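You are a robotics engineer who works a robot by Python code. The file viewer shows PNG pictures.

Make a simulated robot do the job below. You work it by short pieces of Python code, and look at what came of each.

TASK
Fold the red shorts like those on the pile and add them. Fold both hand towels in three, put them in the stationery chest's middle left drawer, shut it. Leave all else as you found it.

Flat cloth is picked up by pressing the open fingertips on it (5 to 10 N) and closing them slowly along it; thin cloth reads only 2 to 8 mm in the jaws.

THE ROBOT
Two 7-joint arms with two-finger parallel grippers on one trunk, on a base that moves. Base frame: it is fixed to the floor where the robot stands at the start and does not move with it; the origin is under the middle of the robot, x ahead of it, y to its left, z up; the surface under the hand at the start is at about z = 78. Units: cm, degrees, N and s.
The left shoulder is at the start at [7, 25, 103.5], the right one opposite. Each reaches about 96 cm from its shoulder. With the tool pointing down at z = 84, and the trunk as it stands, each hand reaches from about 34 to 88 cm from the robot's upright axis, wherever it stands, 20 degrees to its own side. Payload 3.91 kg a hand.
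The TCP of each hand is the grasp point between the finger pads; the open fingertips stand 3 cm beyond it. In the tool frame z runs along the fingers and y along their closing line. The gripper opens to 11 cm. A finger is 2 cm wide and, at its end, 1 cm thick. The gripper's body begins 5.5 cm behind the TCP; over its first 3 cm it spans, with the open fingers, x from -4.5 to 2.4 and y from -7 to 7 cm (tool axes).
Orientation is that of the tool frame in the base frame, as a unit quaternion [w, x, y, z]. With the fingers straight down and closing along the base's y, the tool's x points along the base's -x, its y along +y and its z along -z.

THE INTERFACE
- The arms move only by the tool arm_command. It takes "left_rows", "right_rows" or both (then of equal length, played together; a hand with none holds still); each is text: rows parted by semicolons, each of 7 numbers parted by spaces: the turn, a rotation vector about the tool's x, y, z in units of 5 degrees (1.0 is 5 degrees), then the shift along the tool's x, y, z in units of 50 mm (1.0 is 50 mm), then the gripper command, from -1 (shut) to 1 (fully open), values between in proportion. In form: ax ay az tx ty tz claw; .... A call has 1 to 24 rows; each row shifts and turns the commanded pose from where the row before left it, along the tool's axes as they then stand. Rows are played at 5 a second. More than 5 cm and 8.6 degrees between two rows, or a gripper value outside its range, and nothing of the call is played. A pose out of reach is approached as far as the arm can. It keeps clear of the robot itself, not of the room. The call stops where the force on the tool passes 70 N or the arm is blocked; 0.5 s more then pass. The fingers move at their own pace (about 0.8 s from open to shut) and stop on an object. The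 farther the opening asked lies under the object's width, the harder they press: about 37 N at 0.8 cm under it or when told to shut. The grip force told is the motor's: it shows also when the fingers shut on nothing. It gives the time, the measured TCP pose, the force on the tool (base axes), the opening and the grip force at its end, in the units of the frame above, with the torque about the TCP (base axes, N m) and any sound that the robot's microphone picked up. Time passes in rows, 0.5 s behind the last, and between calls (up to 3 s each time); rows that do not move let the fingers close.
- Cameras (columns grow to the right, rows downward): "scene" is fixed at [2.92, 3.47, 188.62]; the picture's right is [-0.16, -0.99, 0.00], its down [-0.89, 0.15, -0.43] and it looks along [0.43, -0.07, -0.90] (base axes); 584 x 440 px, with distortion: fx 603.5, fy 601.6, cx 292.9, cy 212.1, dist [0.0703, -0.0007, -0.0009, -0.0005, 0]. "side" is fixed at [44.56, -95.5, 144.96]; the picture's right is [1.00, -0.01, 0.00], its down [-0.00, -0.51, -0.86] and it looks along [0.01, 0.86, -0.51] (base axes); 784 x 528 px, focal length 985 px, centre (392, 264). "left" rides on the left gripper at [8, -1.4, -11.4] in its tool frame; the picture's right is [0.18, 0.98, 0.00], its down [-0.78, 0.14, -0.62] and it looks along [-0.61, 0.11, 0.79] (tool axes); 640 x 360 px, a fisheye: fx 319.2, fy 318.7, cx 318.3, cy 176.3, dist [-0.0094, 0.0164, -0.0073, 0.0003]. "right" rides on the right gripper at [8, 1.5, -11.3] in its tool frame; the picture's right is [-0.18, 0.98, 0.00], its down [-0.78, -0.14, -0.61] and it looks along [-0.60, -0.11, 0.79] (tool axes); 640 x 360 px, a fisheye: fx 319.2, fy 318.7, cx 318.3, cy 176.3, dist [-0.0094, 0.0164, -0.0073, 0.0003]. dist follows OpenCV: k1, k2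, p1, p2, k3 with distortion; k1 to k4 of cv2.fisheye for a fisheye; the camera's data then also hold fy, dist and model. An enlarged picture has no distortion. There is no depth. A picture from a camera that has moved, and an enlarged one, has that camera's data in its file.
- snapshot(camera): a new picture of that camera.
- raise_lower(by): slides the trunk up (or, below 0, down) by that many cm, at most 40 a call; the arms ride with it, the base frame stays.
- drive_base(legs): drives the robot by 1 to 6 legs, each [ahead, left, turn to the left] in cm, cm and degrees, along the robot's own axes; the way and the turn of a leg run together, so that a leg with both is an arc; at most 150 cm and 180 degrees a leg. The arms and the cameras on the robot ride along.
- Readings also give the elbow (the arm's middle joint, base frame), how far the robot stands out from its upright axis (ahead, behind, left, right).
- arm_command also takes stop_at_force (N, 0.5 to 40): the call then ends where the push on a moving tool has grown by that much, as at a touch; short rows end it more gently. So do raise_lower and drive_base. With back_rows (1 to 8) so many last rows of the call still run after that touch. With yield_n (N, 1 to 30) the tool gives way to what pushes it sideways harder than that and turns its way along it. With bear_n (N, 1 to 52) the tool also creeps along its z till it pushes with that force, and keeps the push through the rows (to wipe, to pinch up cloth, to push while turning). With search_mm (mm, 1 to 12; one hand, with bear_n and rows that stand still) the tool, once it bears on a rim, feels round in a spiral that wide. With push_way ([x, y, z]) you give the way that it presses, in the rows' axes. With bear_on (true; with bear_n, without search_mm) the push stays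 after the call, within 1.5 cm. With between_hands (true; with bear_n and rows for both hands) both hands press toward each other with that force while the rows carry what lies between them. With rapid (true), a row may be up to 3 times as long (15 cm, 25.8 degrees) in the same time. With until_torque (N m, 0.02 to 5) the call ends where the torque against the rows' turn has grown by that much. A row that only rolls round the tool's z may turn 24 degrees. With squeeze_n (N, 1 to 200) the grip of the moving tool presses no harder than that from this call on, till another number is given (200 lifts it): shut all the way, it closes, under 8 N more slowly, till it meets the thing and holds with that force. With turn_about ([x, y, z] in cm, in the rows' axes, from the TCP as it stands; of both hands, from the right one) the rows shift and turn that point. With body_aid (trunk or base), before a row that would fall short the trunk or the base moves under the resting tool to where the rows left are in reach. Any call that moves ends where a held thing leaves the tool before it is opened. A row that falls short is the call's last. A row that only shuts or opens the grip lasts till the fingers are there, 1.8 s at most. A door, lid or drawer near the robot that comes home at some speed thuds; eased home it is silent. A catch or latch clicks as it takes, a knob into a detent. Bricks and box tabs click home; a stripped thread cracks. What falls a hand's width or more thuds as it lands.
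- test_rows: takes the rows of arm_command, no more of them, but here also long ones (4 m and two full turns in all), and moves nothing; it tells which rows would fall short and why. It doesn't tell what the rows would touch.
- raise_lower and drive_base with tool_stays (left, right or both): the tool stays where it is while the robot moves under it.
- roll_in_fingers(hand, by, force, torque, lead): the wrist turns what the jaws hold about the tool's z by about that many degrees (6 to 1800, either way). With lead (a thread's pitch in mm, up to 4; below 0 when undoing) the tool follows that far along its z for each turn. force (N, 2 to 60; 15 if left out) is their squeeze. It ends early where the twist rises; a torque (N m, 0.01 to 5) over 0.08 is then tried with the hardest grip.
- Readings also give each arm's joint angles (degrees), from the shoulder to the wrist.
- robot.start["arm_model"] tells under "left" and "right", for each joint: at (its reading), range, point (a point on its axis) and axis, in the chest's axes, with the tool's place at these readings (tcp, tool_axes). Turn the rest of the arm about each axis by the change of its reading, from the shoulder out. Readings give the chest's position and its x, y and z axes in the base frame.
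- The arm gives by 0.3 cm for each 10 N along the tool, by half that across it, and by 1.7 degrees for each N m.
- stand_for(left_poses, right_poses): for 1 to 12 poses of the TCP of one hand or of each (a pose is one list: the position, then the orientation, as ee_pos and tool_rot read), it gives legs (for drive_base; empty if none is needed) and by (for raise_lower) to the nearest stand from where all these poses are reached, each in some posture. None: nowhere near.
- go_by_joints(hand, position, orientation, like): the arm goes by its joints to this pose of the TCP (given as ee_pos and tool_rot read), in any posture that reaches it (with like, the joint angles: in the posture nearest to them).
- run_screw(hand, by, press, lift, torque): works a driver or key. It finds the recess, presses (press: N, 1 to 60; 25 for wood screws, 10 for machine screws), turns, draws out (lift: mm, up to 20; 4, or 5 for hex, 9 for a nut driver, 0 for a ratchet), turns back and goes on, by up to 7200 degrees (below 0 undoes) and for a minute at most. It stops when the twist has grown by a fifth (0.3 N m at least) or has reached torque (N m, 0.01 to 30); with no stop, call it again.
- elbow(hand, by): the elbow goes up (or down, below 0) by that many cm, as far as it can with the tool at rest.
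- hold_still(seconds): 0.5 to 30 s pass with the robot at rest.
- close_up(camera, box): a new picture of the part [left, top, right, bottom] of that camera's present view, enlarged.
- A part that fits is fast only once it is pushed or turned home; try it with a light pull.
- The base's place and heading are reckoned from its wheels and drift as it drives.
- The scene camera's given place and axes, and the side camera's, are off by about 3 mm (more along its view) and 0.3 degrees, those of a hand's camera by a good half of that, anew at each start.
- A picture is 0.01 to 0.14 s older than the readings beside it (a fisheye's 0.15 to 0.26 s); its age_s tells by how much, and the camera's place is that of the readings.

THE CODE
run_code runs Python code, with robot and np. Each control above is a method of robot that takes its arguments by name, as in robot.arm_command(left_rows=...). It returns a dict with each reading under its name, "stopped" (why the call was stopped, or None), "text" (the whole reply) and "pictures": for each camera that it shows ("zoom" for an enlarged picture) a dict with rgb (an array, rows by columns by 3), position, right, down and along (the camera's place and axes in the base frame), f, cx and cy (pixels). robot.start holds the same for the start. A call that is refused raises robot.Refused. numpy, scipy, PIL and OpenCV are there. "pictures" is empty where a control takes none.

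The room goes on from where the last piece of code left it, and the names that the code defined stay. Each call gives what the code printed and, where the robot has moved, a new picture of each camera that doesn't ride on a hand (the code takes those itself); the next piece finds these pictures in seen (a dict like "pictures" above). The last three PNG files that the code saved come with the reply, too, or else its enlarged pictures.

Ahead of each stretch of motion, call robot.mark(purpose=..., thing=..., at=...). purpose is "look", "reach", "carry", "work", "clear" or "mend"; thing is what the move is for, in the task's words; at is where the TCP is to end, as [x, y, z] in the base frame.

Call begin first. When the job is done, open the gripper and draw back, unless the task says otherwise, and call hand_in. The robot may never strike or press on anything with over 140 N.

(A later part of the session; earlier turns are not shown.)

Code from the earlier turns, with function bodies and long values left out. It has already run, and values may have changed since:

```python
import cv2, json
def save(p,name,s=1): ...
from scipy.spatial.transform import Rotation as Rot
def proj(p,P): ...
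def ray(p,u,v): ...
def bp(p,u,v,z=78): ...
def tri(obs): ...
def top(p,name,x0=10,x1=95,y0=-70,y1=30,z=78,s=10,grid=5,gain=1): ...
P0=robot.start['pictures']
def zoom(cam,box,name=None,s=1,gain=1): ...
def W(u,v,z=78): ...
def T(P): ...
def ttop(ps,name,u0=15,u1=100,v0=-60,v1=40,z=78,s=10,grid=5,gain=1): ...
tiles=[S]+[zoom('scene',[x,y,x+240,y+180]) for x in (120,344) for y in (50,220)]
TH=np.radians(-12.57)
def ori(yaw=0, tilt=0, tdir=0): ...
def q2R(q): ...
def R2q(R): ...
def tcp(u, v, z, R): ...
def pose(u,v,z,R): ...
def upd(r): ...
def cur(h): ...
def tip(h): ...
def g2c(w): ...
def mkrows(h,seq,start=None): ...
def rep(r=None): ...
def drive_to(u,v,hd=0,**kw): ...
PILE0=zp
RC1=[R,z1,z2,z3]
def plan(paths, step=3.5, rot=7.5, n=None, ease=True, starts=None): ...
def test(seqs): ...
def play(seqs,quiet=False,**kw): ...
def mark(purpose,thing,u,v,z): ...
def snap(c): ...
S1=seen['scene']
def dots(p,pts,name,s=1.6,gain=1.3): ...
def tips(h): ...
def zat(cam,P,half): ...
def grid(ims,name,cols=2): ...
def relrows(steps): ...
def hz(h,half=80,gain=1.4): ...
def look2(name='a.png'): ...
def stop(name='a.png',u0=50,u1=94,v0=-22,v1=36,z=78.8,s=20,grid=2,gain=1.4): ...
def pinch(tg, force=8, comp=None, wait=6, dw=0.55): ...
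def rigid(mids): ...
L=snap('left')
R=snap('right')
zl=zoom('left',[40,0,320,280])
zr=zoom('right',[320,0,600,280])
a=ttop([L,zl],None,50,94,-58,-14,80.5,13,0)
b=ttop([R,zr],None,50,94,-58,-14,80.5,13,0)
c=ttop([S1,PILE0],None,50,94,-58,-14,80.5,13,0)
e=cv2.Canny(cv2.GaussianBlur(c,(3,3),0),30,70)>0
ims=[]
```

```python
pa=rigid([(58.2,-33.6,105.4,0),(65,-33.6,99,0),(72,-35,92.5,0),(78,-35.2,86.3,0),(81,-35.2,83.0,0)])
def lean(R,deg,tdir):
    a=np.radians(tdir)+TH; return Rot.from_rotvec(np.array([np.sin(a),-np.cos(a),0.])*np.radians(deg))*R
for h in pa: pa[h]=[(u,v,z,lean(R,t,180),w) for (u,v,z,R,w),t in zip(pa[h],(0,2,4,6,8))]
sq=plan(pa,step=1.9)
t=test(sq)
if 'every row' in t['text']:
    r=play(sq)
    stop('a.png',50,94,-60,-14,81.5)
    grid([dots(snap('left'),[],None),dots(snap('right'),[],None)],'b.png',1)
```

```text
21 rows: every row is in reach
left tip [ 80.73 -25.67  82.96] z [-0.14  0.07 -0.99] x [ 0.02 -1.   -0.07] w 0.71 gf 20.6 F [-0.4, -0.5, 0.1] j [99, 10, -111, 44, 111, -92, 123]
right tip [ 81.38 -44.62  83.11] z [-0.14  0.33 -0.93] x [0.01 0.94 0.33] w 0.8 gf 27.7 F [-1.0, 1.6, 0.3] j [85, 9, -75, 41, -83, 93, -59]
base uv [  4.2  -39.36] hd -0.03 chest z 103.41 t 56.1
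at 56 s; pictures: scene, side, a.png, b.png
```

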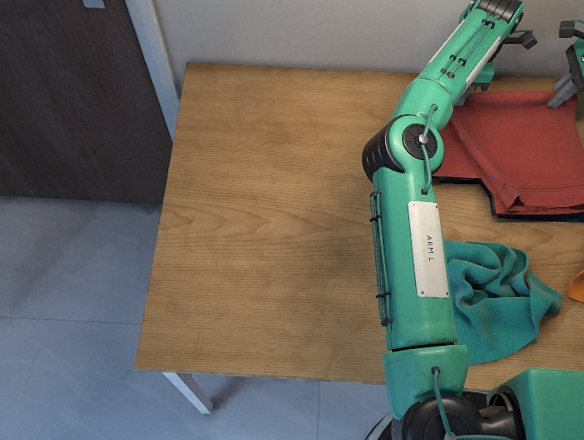

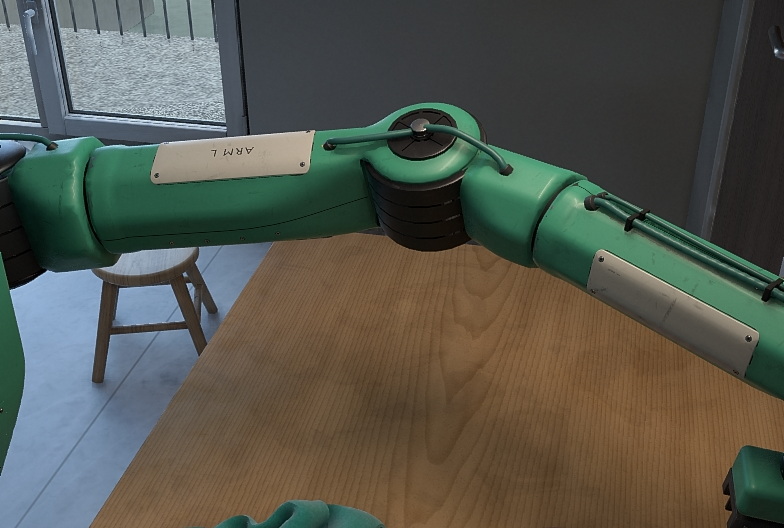

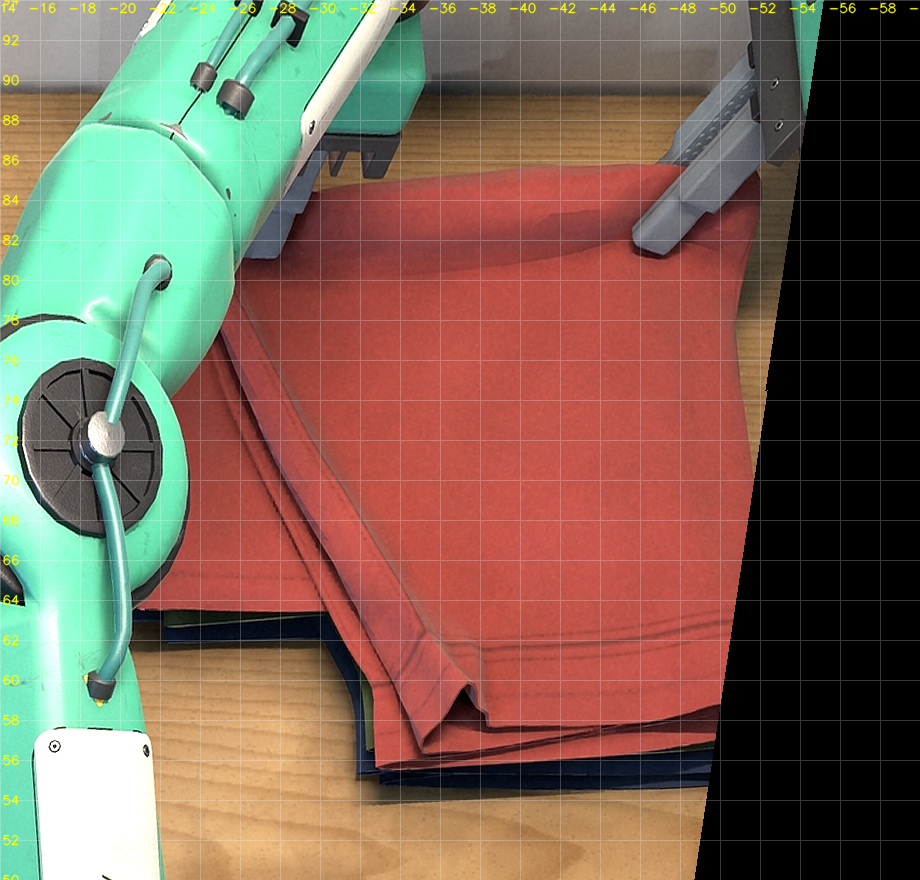

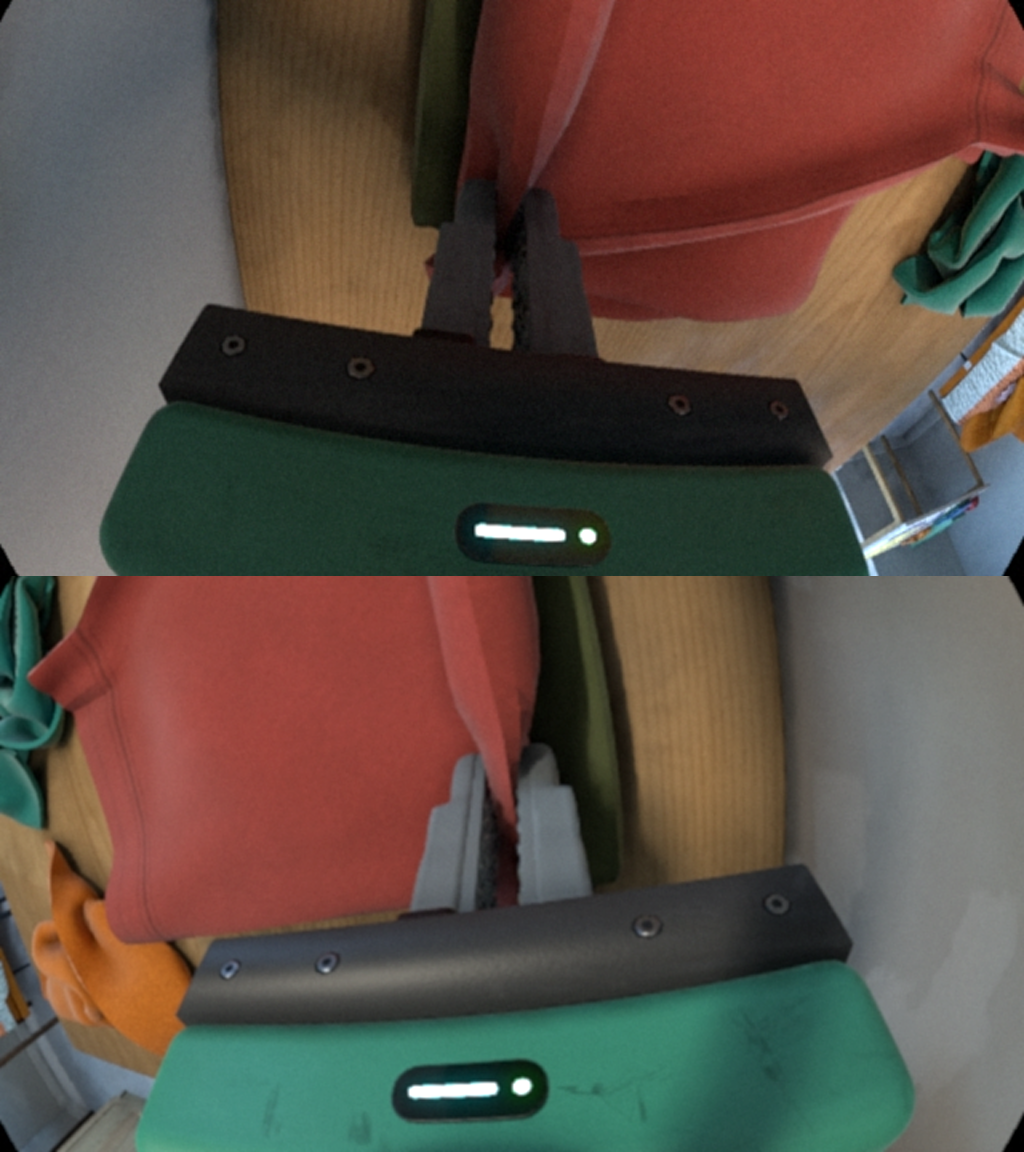

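```python
mark('clear','red shorts',83,-26,88)
tl,tr=tip('left'),tip('right')
ul=lean(cur('left')[1],10,0);ur=lean(cur('right')[1],10,0)
sq=plan({'left':[(tl[0]+.9,tl[1],83.1,None,2.6),(tl[0]+2.6,tl[1],84.2,ul,5),(tl[0]+3.6,tl[1],88,ul,5)],
         'right':[(tr[0]+.9,tr[1],83.3,None,2.6),(tr[0]+2.6,tr[1],84.4,ur,5),(tr[0]+3.6,tr[1],88,ur,5)]},step=1.0,rot=4)
t=test(sq)
r=play(sq)
stop('a.png',50,94,-60,-14,81.5)
grid([dots(snap('left'),[],None),dots(snap('right'),[],None)],'b.png',1)
```

```text
9 rows: every row is in reach
left tip [ 84.32 -25.69  87.95] z [ 0.03  0.07 -1.  ] x [ 0.03 -1.   -0.07] w 5.01 gf 0.0 F [-0.2, 0.0, 0.0] j [103, 9, -111, 43, 108, -87, 123]
right tip [ 85.06 -44.63  88.01] z [ 0.02  0.33 -0.94] x [-0.04  0.94  0.33] w 5.01 gf 0.0 F [-0.2, 0.1, 0.0] j [90, 9, -75, 40, -86, 88, -61]
base uv [  4.2  -39.36] hd -0.03 chest z 103.47 t 58.5
at 59 s; pictures: scene, side, a.png, b.png
```

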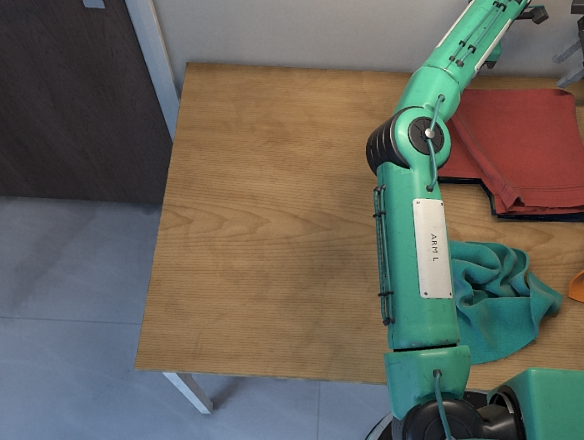

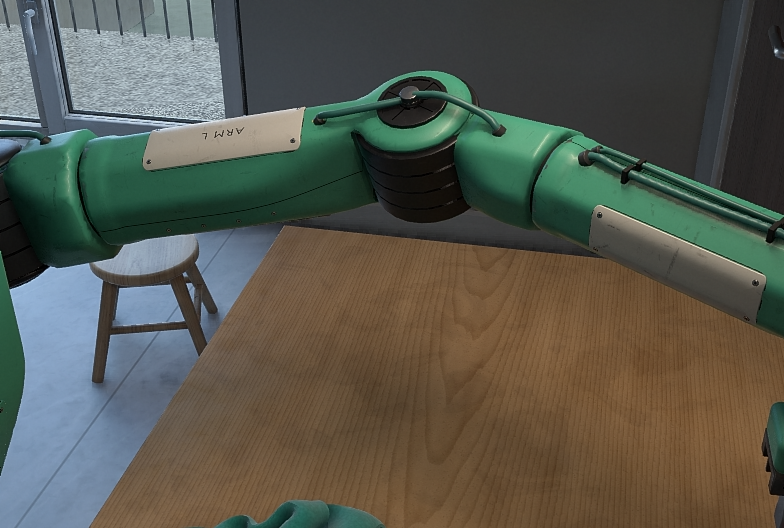

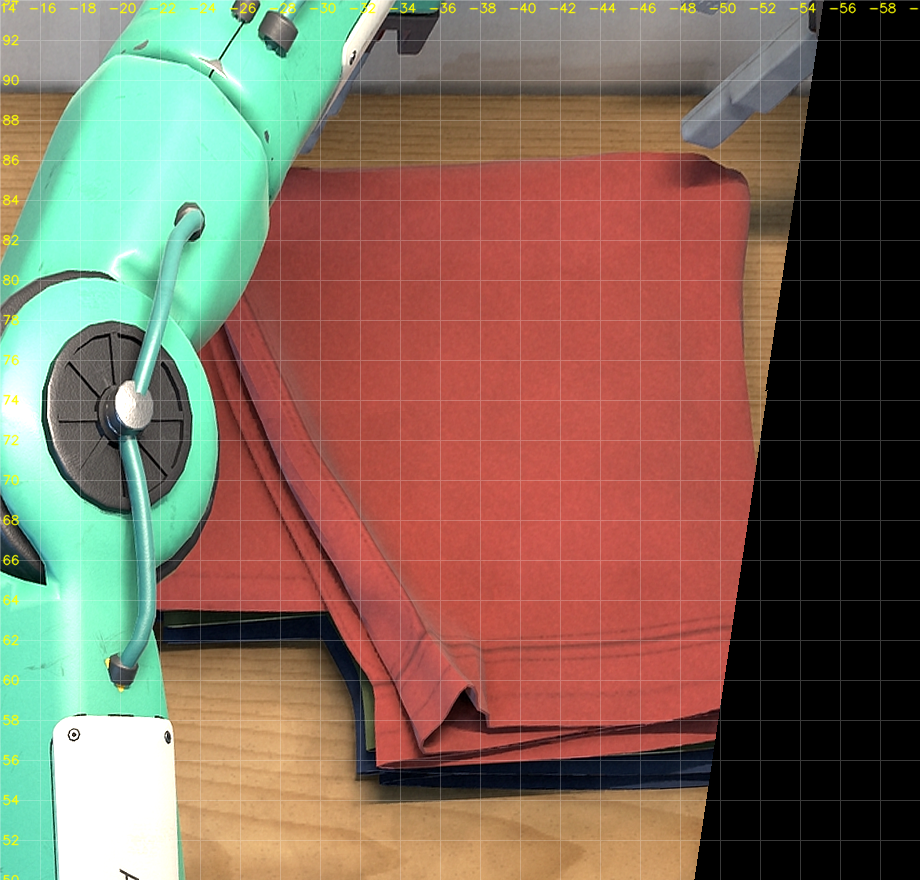

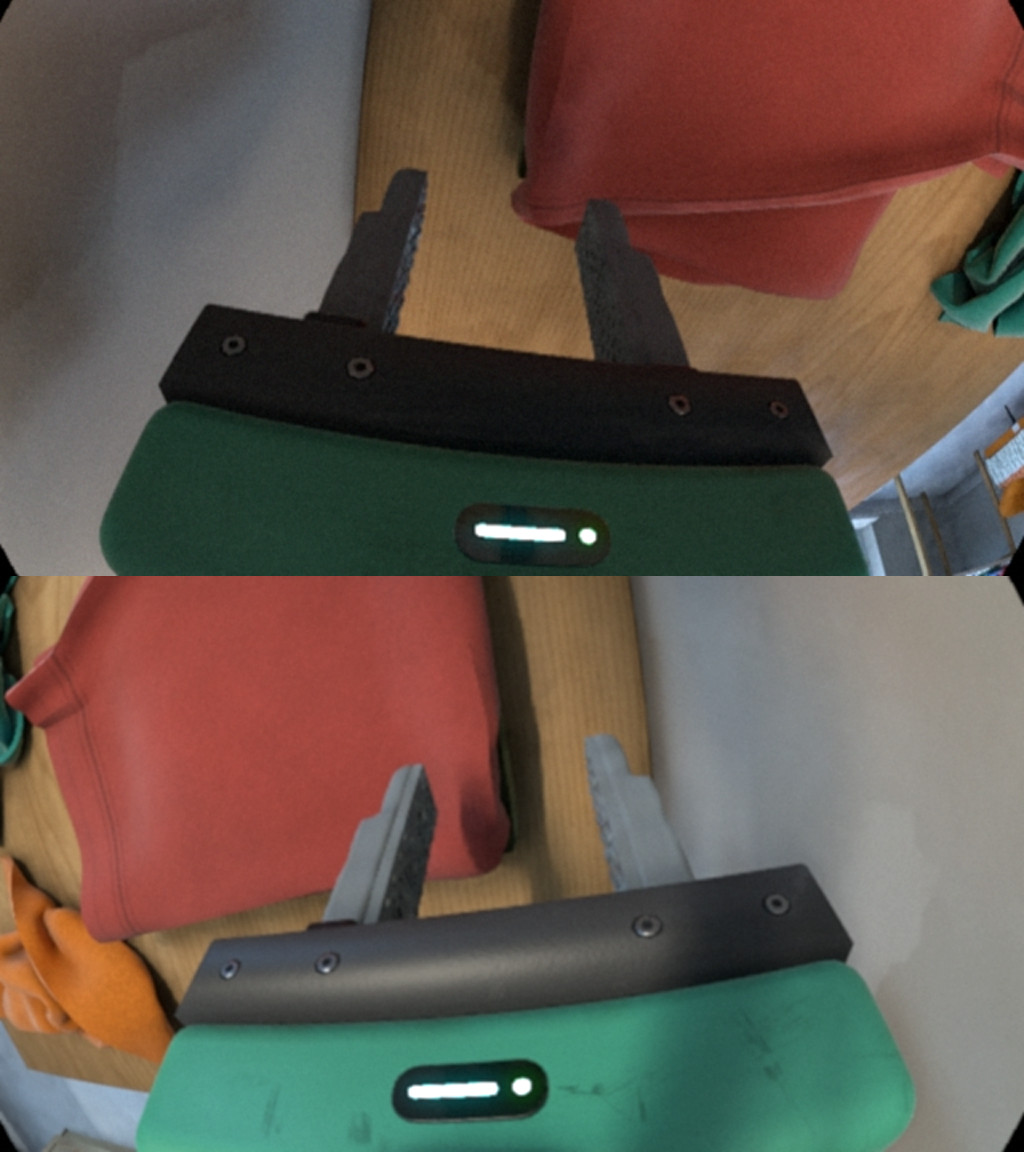

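```python
za=zoom('scene',[470,160,550,225],'a.png',1.5,1.4)
zb=zoom('right',[0,10,110,120],'b.png',1.2,1.4)
zc=zoom('left',[520,20,640,140],'c.png',1.2,1.4)
```

```text
at 59 s; pictures: a.png, b.png, c.png
```

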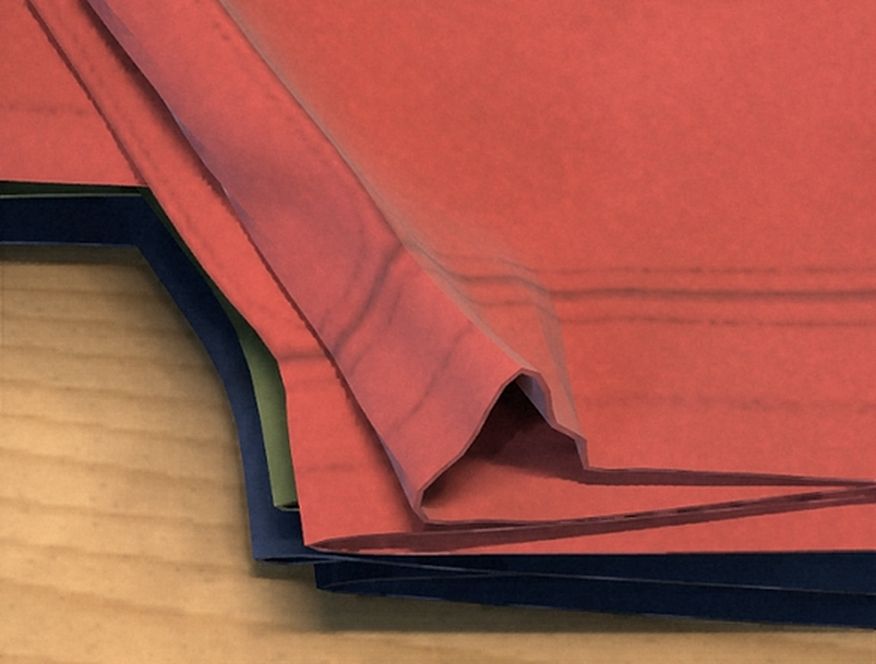

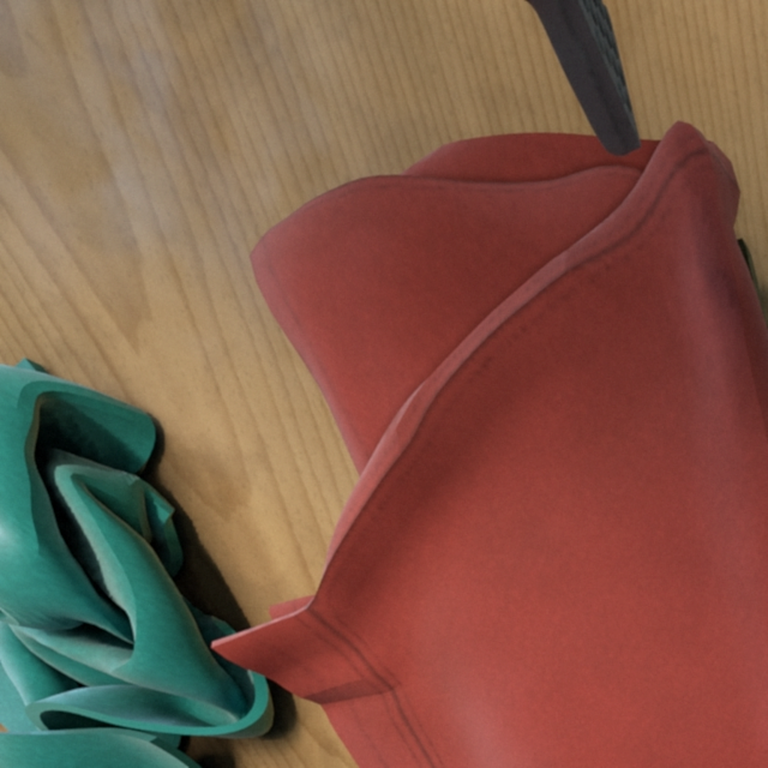

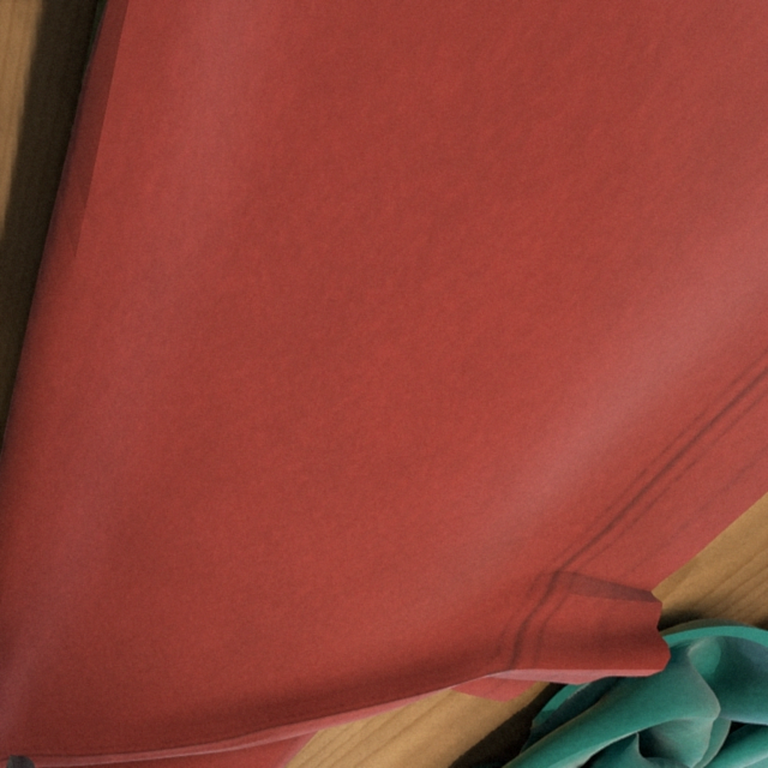

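```python
za=zoom('scene',[420,230,580,375],'a.png',2,1.9)
ttop([S1,tiles[4],za],'b.png',22,56,-50,-16,79.5,30,2,1.8)
zs=zoom('side',[200,440,400,528],'c.png',1.3,2)
```

```text
at 59 s; pictures: a.png, b.png, c.png
```

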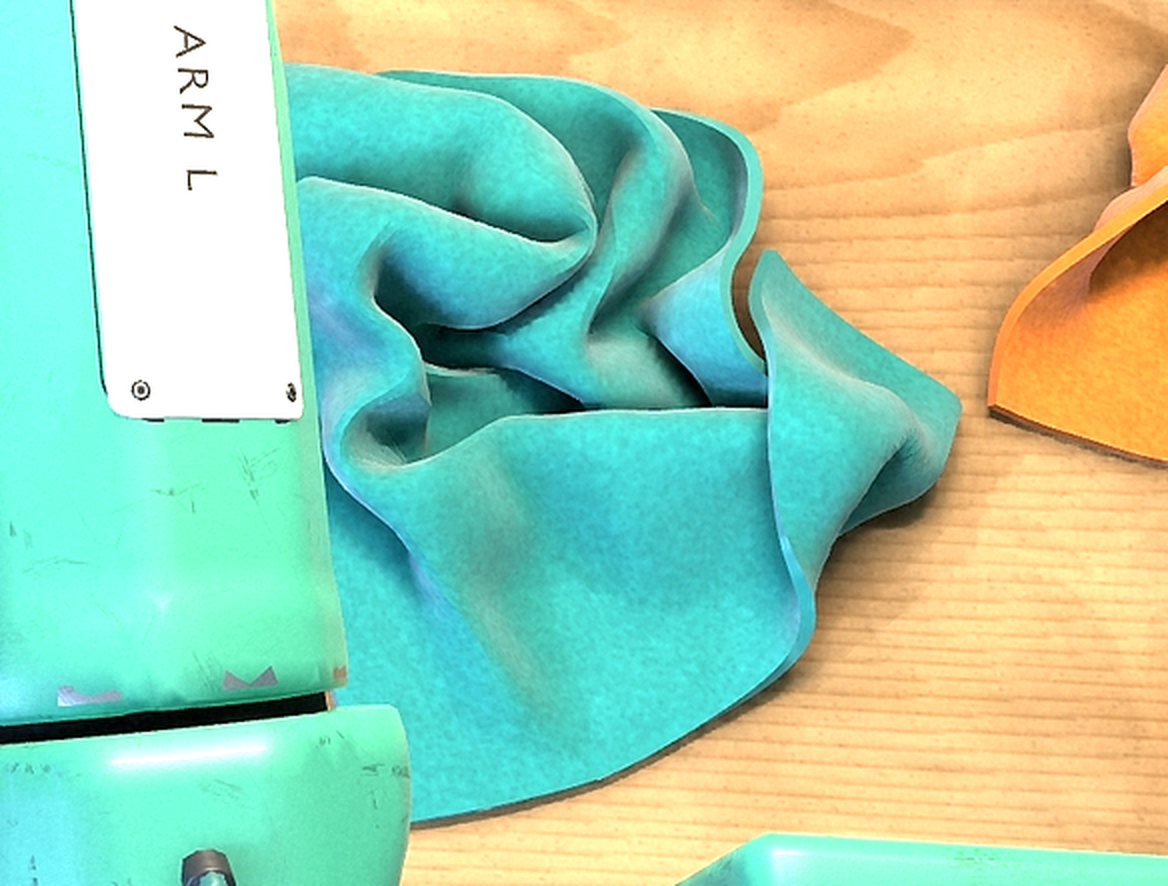

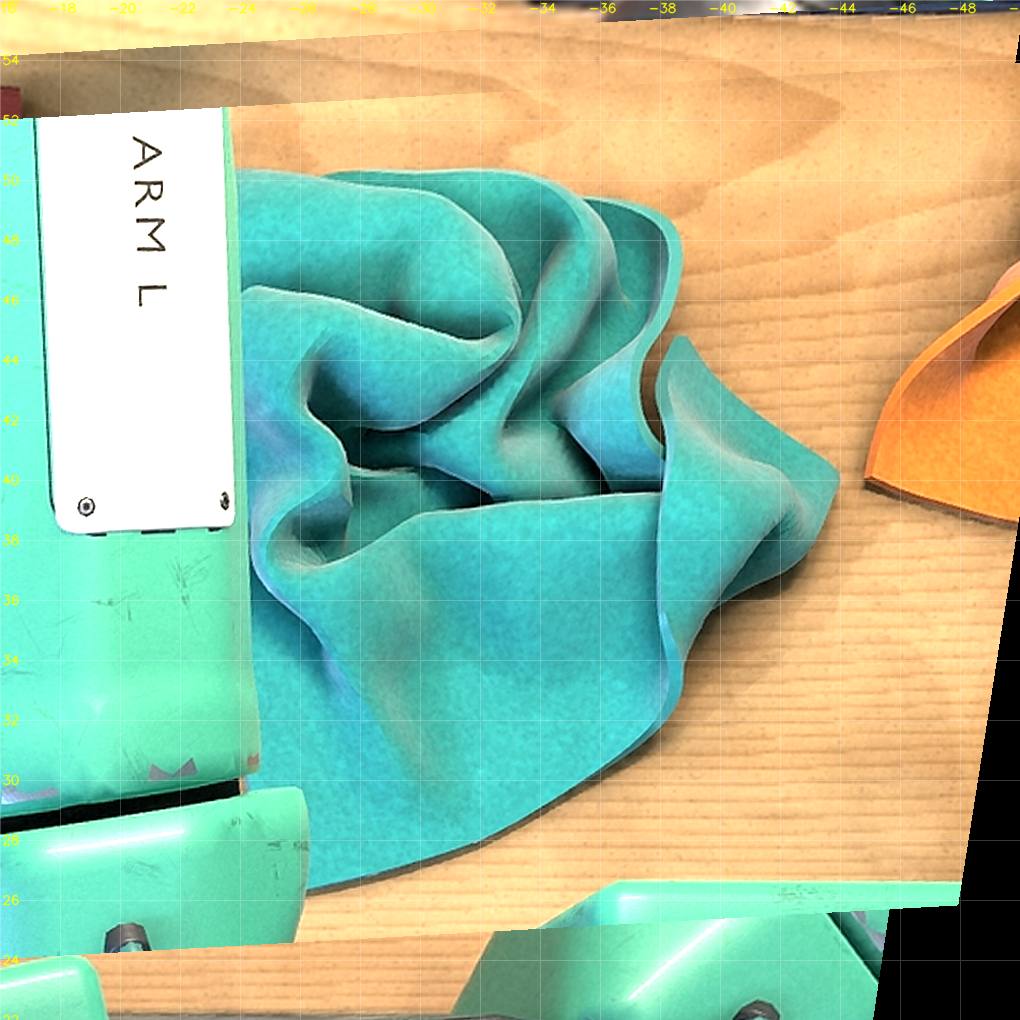

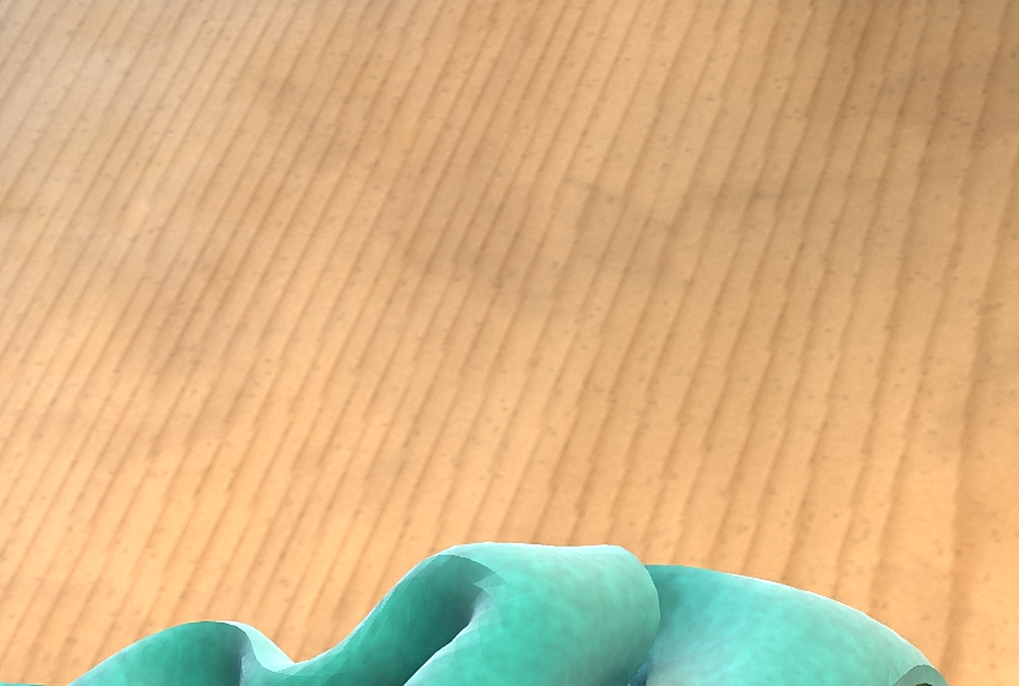

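```python
zt=zoom('scene',[470,160,550,225])
def TR(*obs):
    X,e=tri([(p,a/s,b/s) for p,a,b,s in obs]); print(np.round(T(X),2),np.round(e,2)); return T(X)
TR((zt,522,371,1.5),(zb,211,645,1.2)); TR((zt,588,468,1.5),(zb,323,705,1.2)); TR((zt,553,292,1.5),(zb,392,688,1.2))
z3=RC1[3]
TR((za,812,620,2),(z3,157,255,1.5)); TR((za,960,405,2),(z3,128,555,1.5)); TR((za,770,253,2),(z3,331,650,1.5)); TR((za,592,235,2),(z3,490,630,1.5))
print(np.round(T(bp(S1,466,365,78.3)),2))
```

```text
[ 57.69 -35.33  85.52] [0.51 0.51]
[ 57.3  -37.63  82.4 ] [0.45 0.45]
[ 61.25 -37.39  82.21] [0.52 0.52]
[ 33.03 -38.62  79.42] [0.06 0.06]
[ 41.07 -44.93  77.4 ] [0.29 0.29]
[ 44.04 -37.75  81.4 ] [0.23 0.23]
[ 43.78 -32.14  82.45] [0.07 0.07]
[ 26.53 -25.71  78.3 ]
at 59 s; pictures: 174_zoom.png
```

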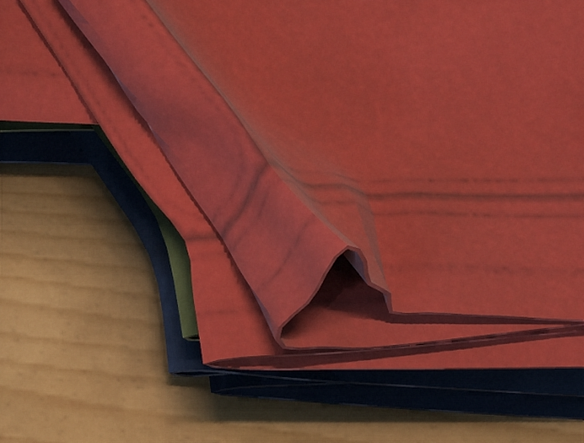

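```python
mark('work','red shorts',58.6,-31.5,82.3)
Rs=ori(0,12,-90)
sq=plan({'left':[(70,-33,89,ori(45,5,-90),2),(59.5,-40.3,86,ori(5,12,-90),0.3),(59.1,-39.2,83.1,Rs,0.3),(58.9,-35,82.7,Rs,0.3),(58.7,-31.3,82.3,Rs,0.3),(57.5,-27.5,86,ori(-8,6,-90),2),(55,-25,92,ori(-25),4)],
         'right':[(73,-57,92,ori(-50,8,90),5),(60,-62,94,ori(-12),5),(58,-62,94,ori(-6),5),(56.5,-61,94,ori(-3),5),(55.5,-60,94,ori(0),5),(55,-59,94,ori(0),5),(54.5,-58,94,ori(0),5)]},step=3.0,rot=8.2)
t=test(sq)
if 'every row' in t['text']:
    r=play(sq)
    stop('a.png',50,94,-60,-14,81.5)
    grid([dots(snap('left'),[],None),dots(snap('right'),[],None)],'b.png',1)
```

```text
20 rows: every row is in reach
left tip [ 54.93 -25.1   91.9 ] z [ 0. -0. -1.] x [-0.91  0.42 -0.  ] w 3.97 gf 0.1 F [0.3, 0.0, -0.3] j [113, 39, -100, 114, 107, -87, 47]
right tip [ 54.46 -58.08  94.07] z [ 0.  0. -1.] x [-1.  0.  0.] w 5.01 gf 0.0 F [0.1, 0.0, 0.2] j [96, 45, -77, 115, -79, 104, -109]
base uv [  4.2  -39.36] hd -0.03 chest z 103.42 t 63.0
at 63 s; pictures: scene, side, a.png, b.png
```

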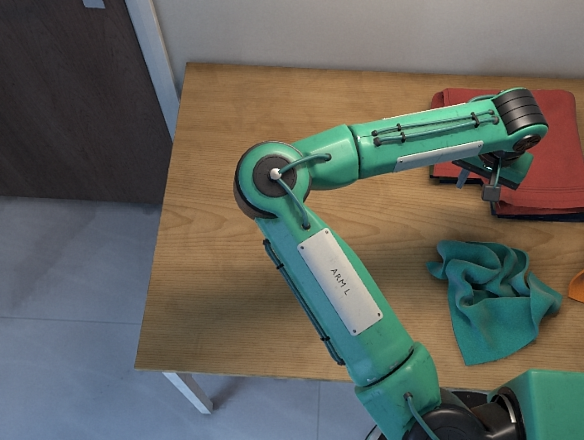

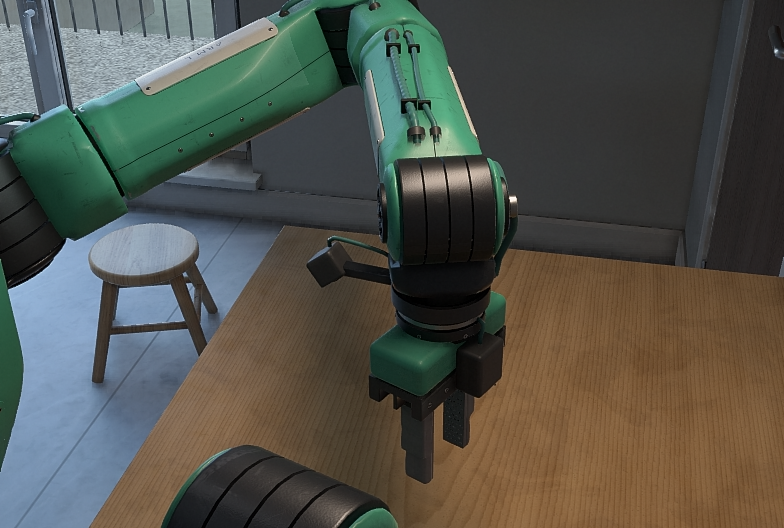

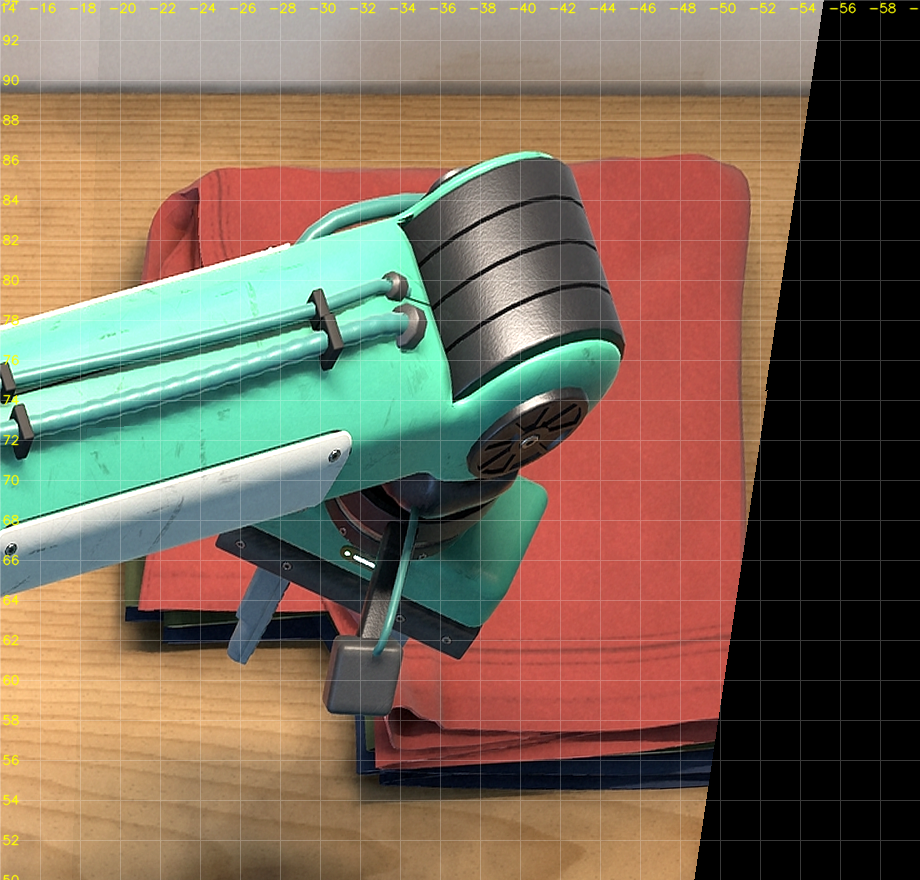

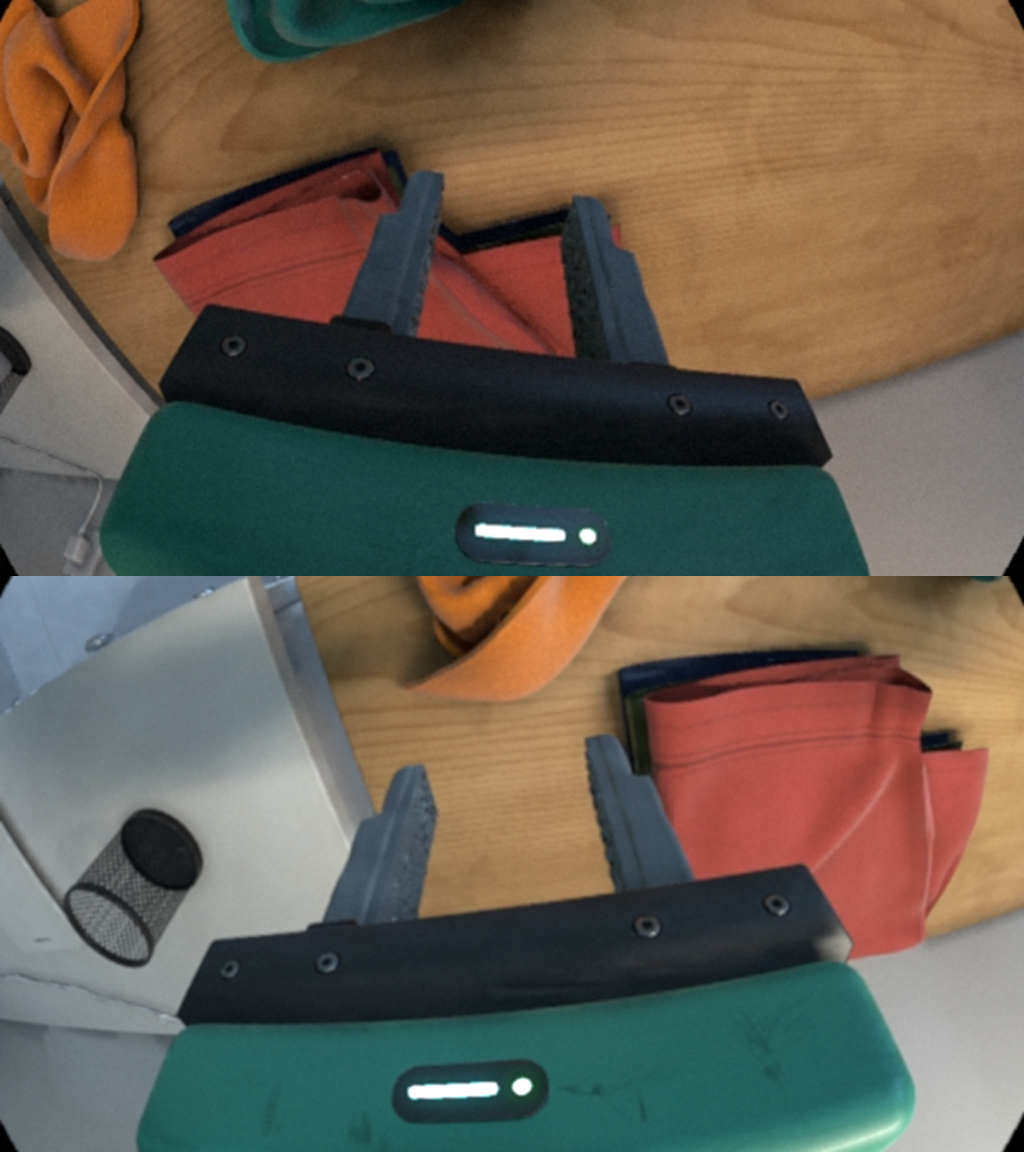

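```python
RC2=[snap('right'),zoom('right',[0,0,200,130]),zoom('right',[230,0,420,110]),zoom('right',[360,20,640,260],'c.png',1.4,1.3)]
LC2=[snap('left'),zoom('left',[0,0,130,180]),zoom('left',[120,0,320,80])]
mark('reach','teal hand towel',29,-27,78.3)
r=drive_to(-11,-29,0)
RC3=[snap('right')];LC3=[snap('left')]
grid([dots(LC3[0],[],None),dots(RC3[0],[],None)],'b.png',1)
```

```text
left tip [ 40.28 -15.23  91.96] z [-0. -0. -1.] x [-0.91  0.42 -0.  ] w 3.97 gf 0.1 F [0.2, 0.5, -0.2] j [113, 40, -100, 114, 107, -87, 47]
right tip [ 39.78 -48.25  94.09] z [ 0.  0. -1.] x [-1.  0. -0.] w 5.01 gf 0.0 F [0.0, -0.1, -0.2] j [96, 45, -77, 115, -79, 104, -109]
base uv [-10.02 -29.46] hd -0.23 chest z 103.44 t 64.9
at 65 s; pictures: scene, side, c.png, b.png
```

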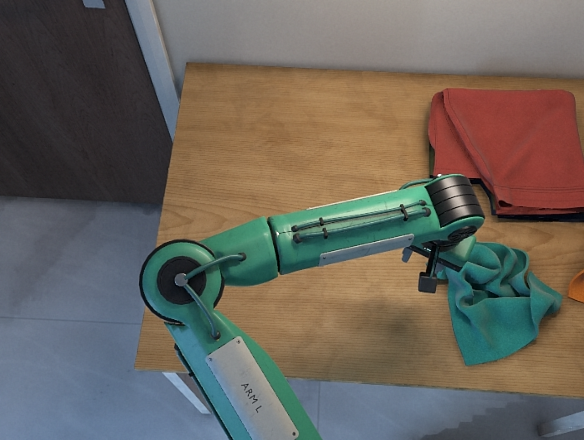

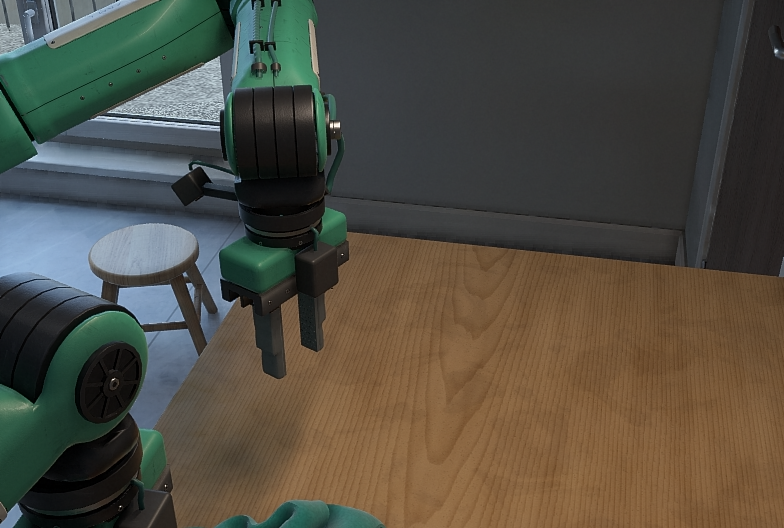

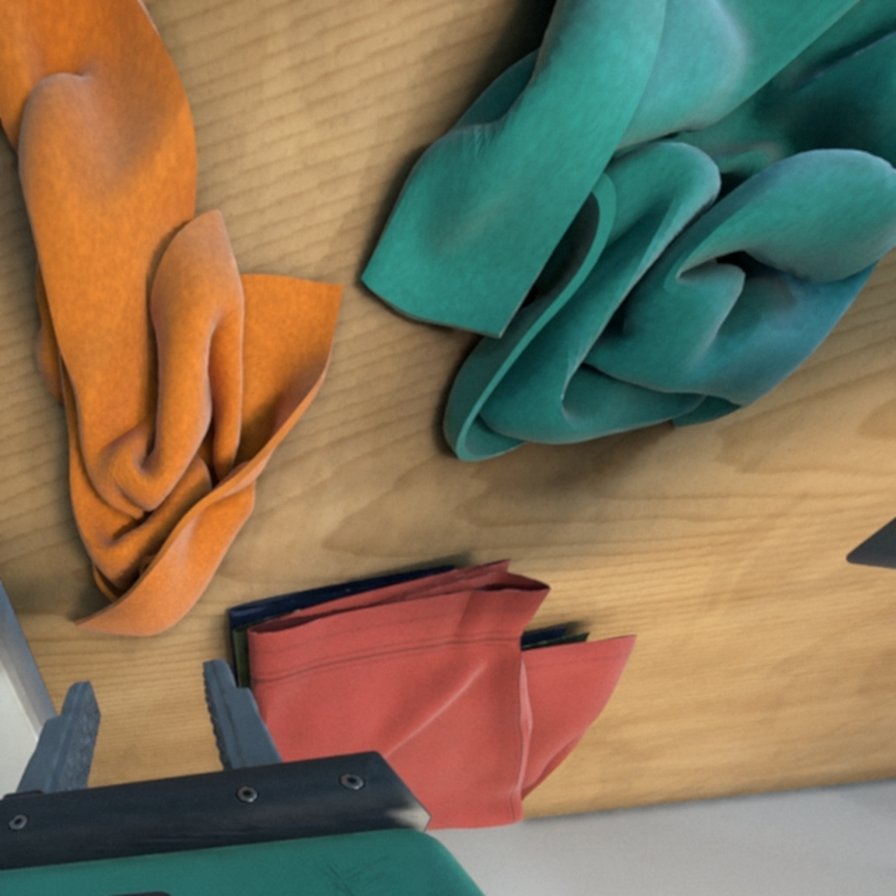

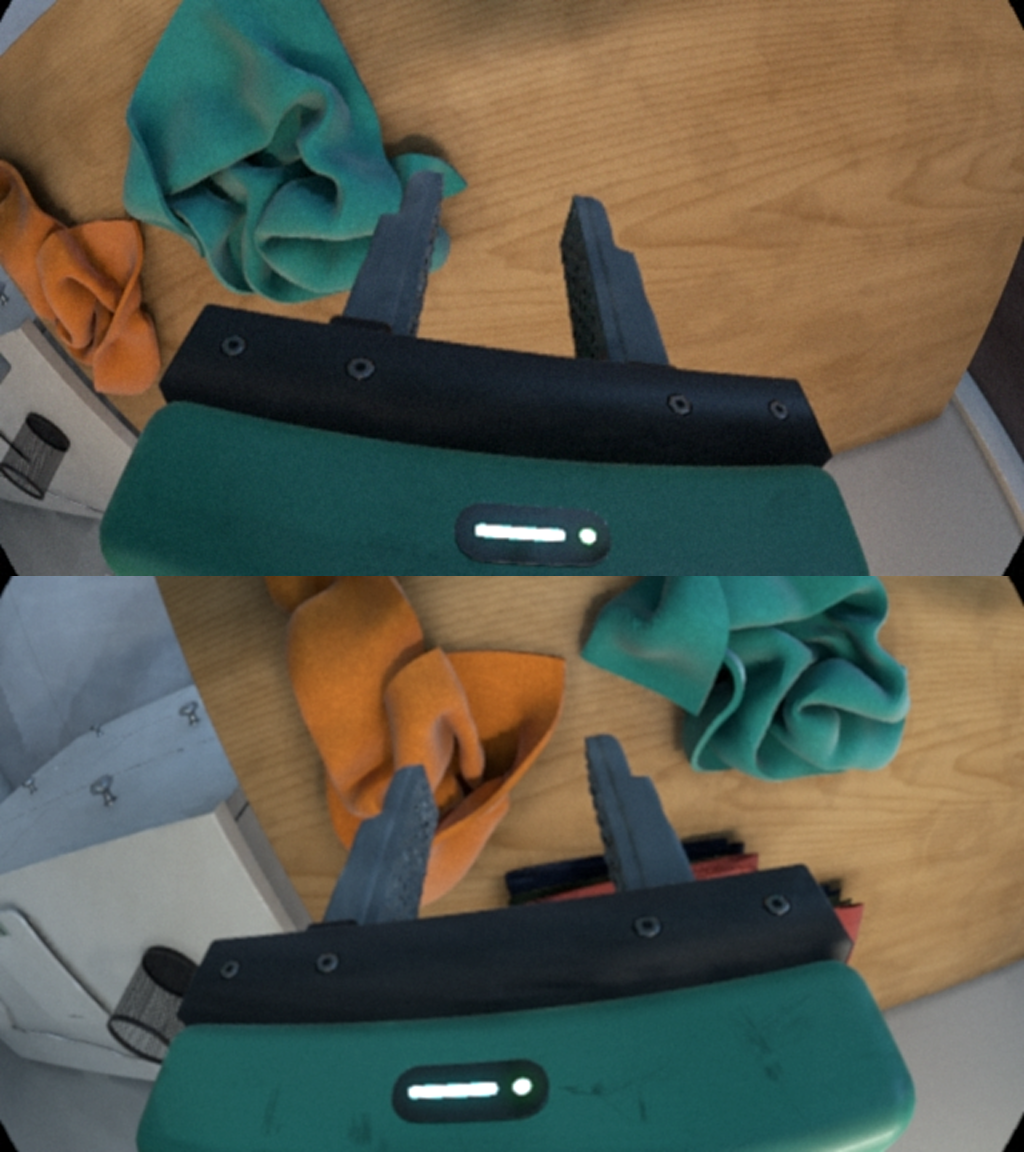

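```python
CH3=zoom('right',[0,60,150,230],'c.png',1.4,1.5); RC3+=[CH3,zoom('right',[150,0,380,200])]; LC3+=[zoom('left',[0,80,130,260])]
RB=ori(0,25,-90)
mark('reach','teal hand towel',42.3,-39,80.4)
sq=plan({'left':[(33,-14,90,ori(-55),4),(29.5,-15,87,ori(-78),4)],'right':[(41.5,-40,90.5,ori(0,15,-90),4.4),(42.0,-36.8,85.2,RB,4.2)]},step=2.8)
t=test(sq)
if 'every row' in t['text']:
    r=play(sq)
    zB=zoom('right',[200,20,440,220],'a.png',1.5,1.5)
    zS=zoom('scene',[474,235,584,335],'b.png',1.6,1.5)
```

```text
9 rows: every row is in reach
left tip [ 29.6  -15.08  86.97] z [ 0. -0. -1.] x [-0.21  0.98 -0.  ] w 3.97 gf 0.0 F [-0.1, 0.2, 0.0] j [108, 44, -98, 133, 102, -84, 10]
right tip [ 42.1  -36.77  85.19] z [ 0.   -0.42 -0.91] x [-1.  0. -0.] w 4.11 gf 0.0 F [0.2, -0.2, -0.1] j [107, 15, -107, 101, -80, 100, -98]
base uv [-10.01 -29.45] hd -0.23 chest z 103.41 t 67.9
at 68 s; pictures: scene, side, c.png, a.png, b.png
```

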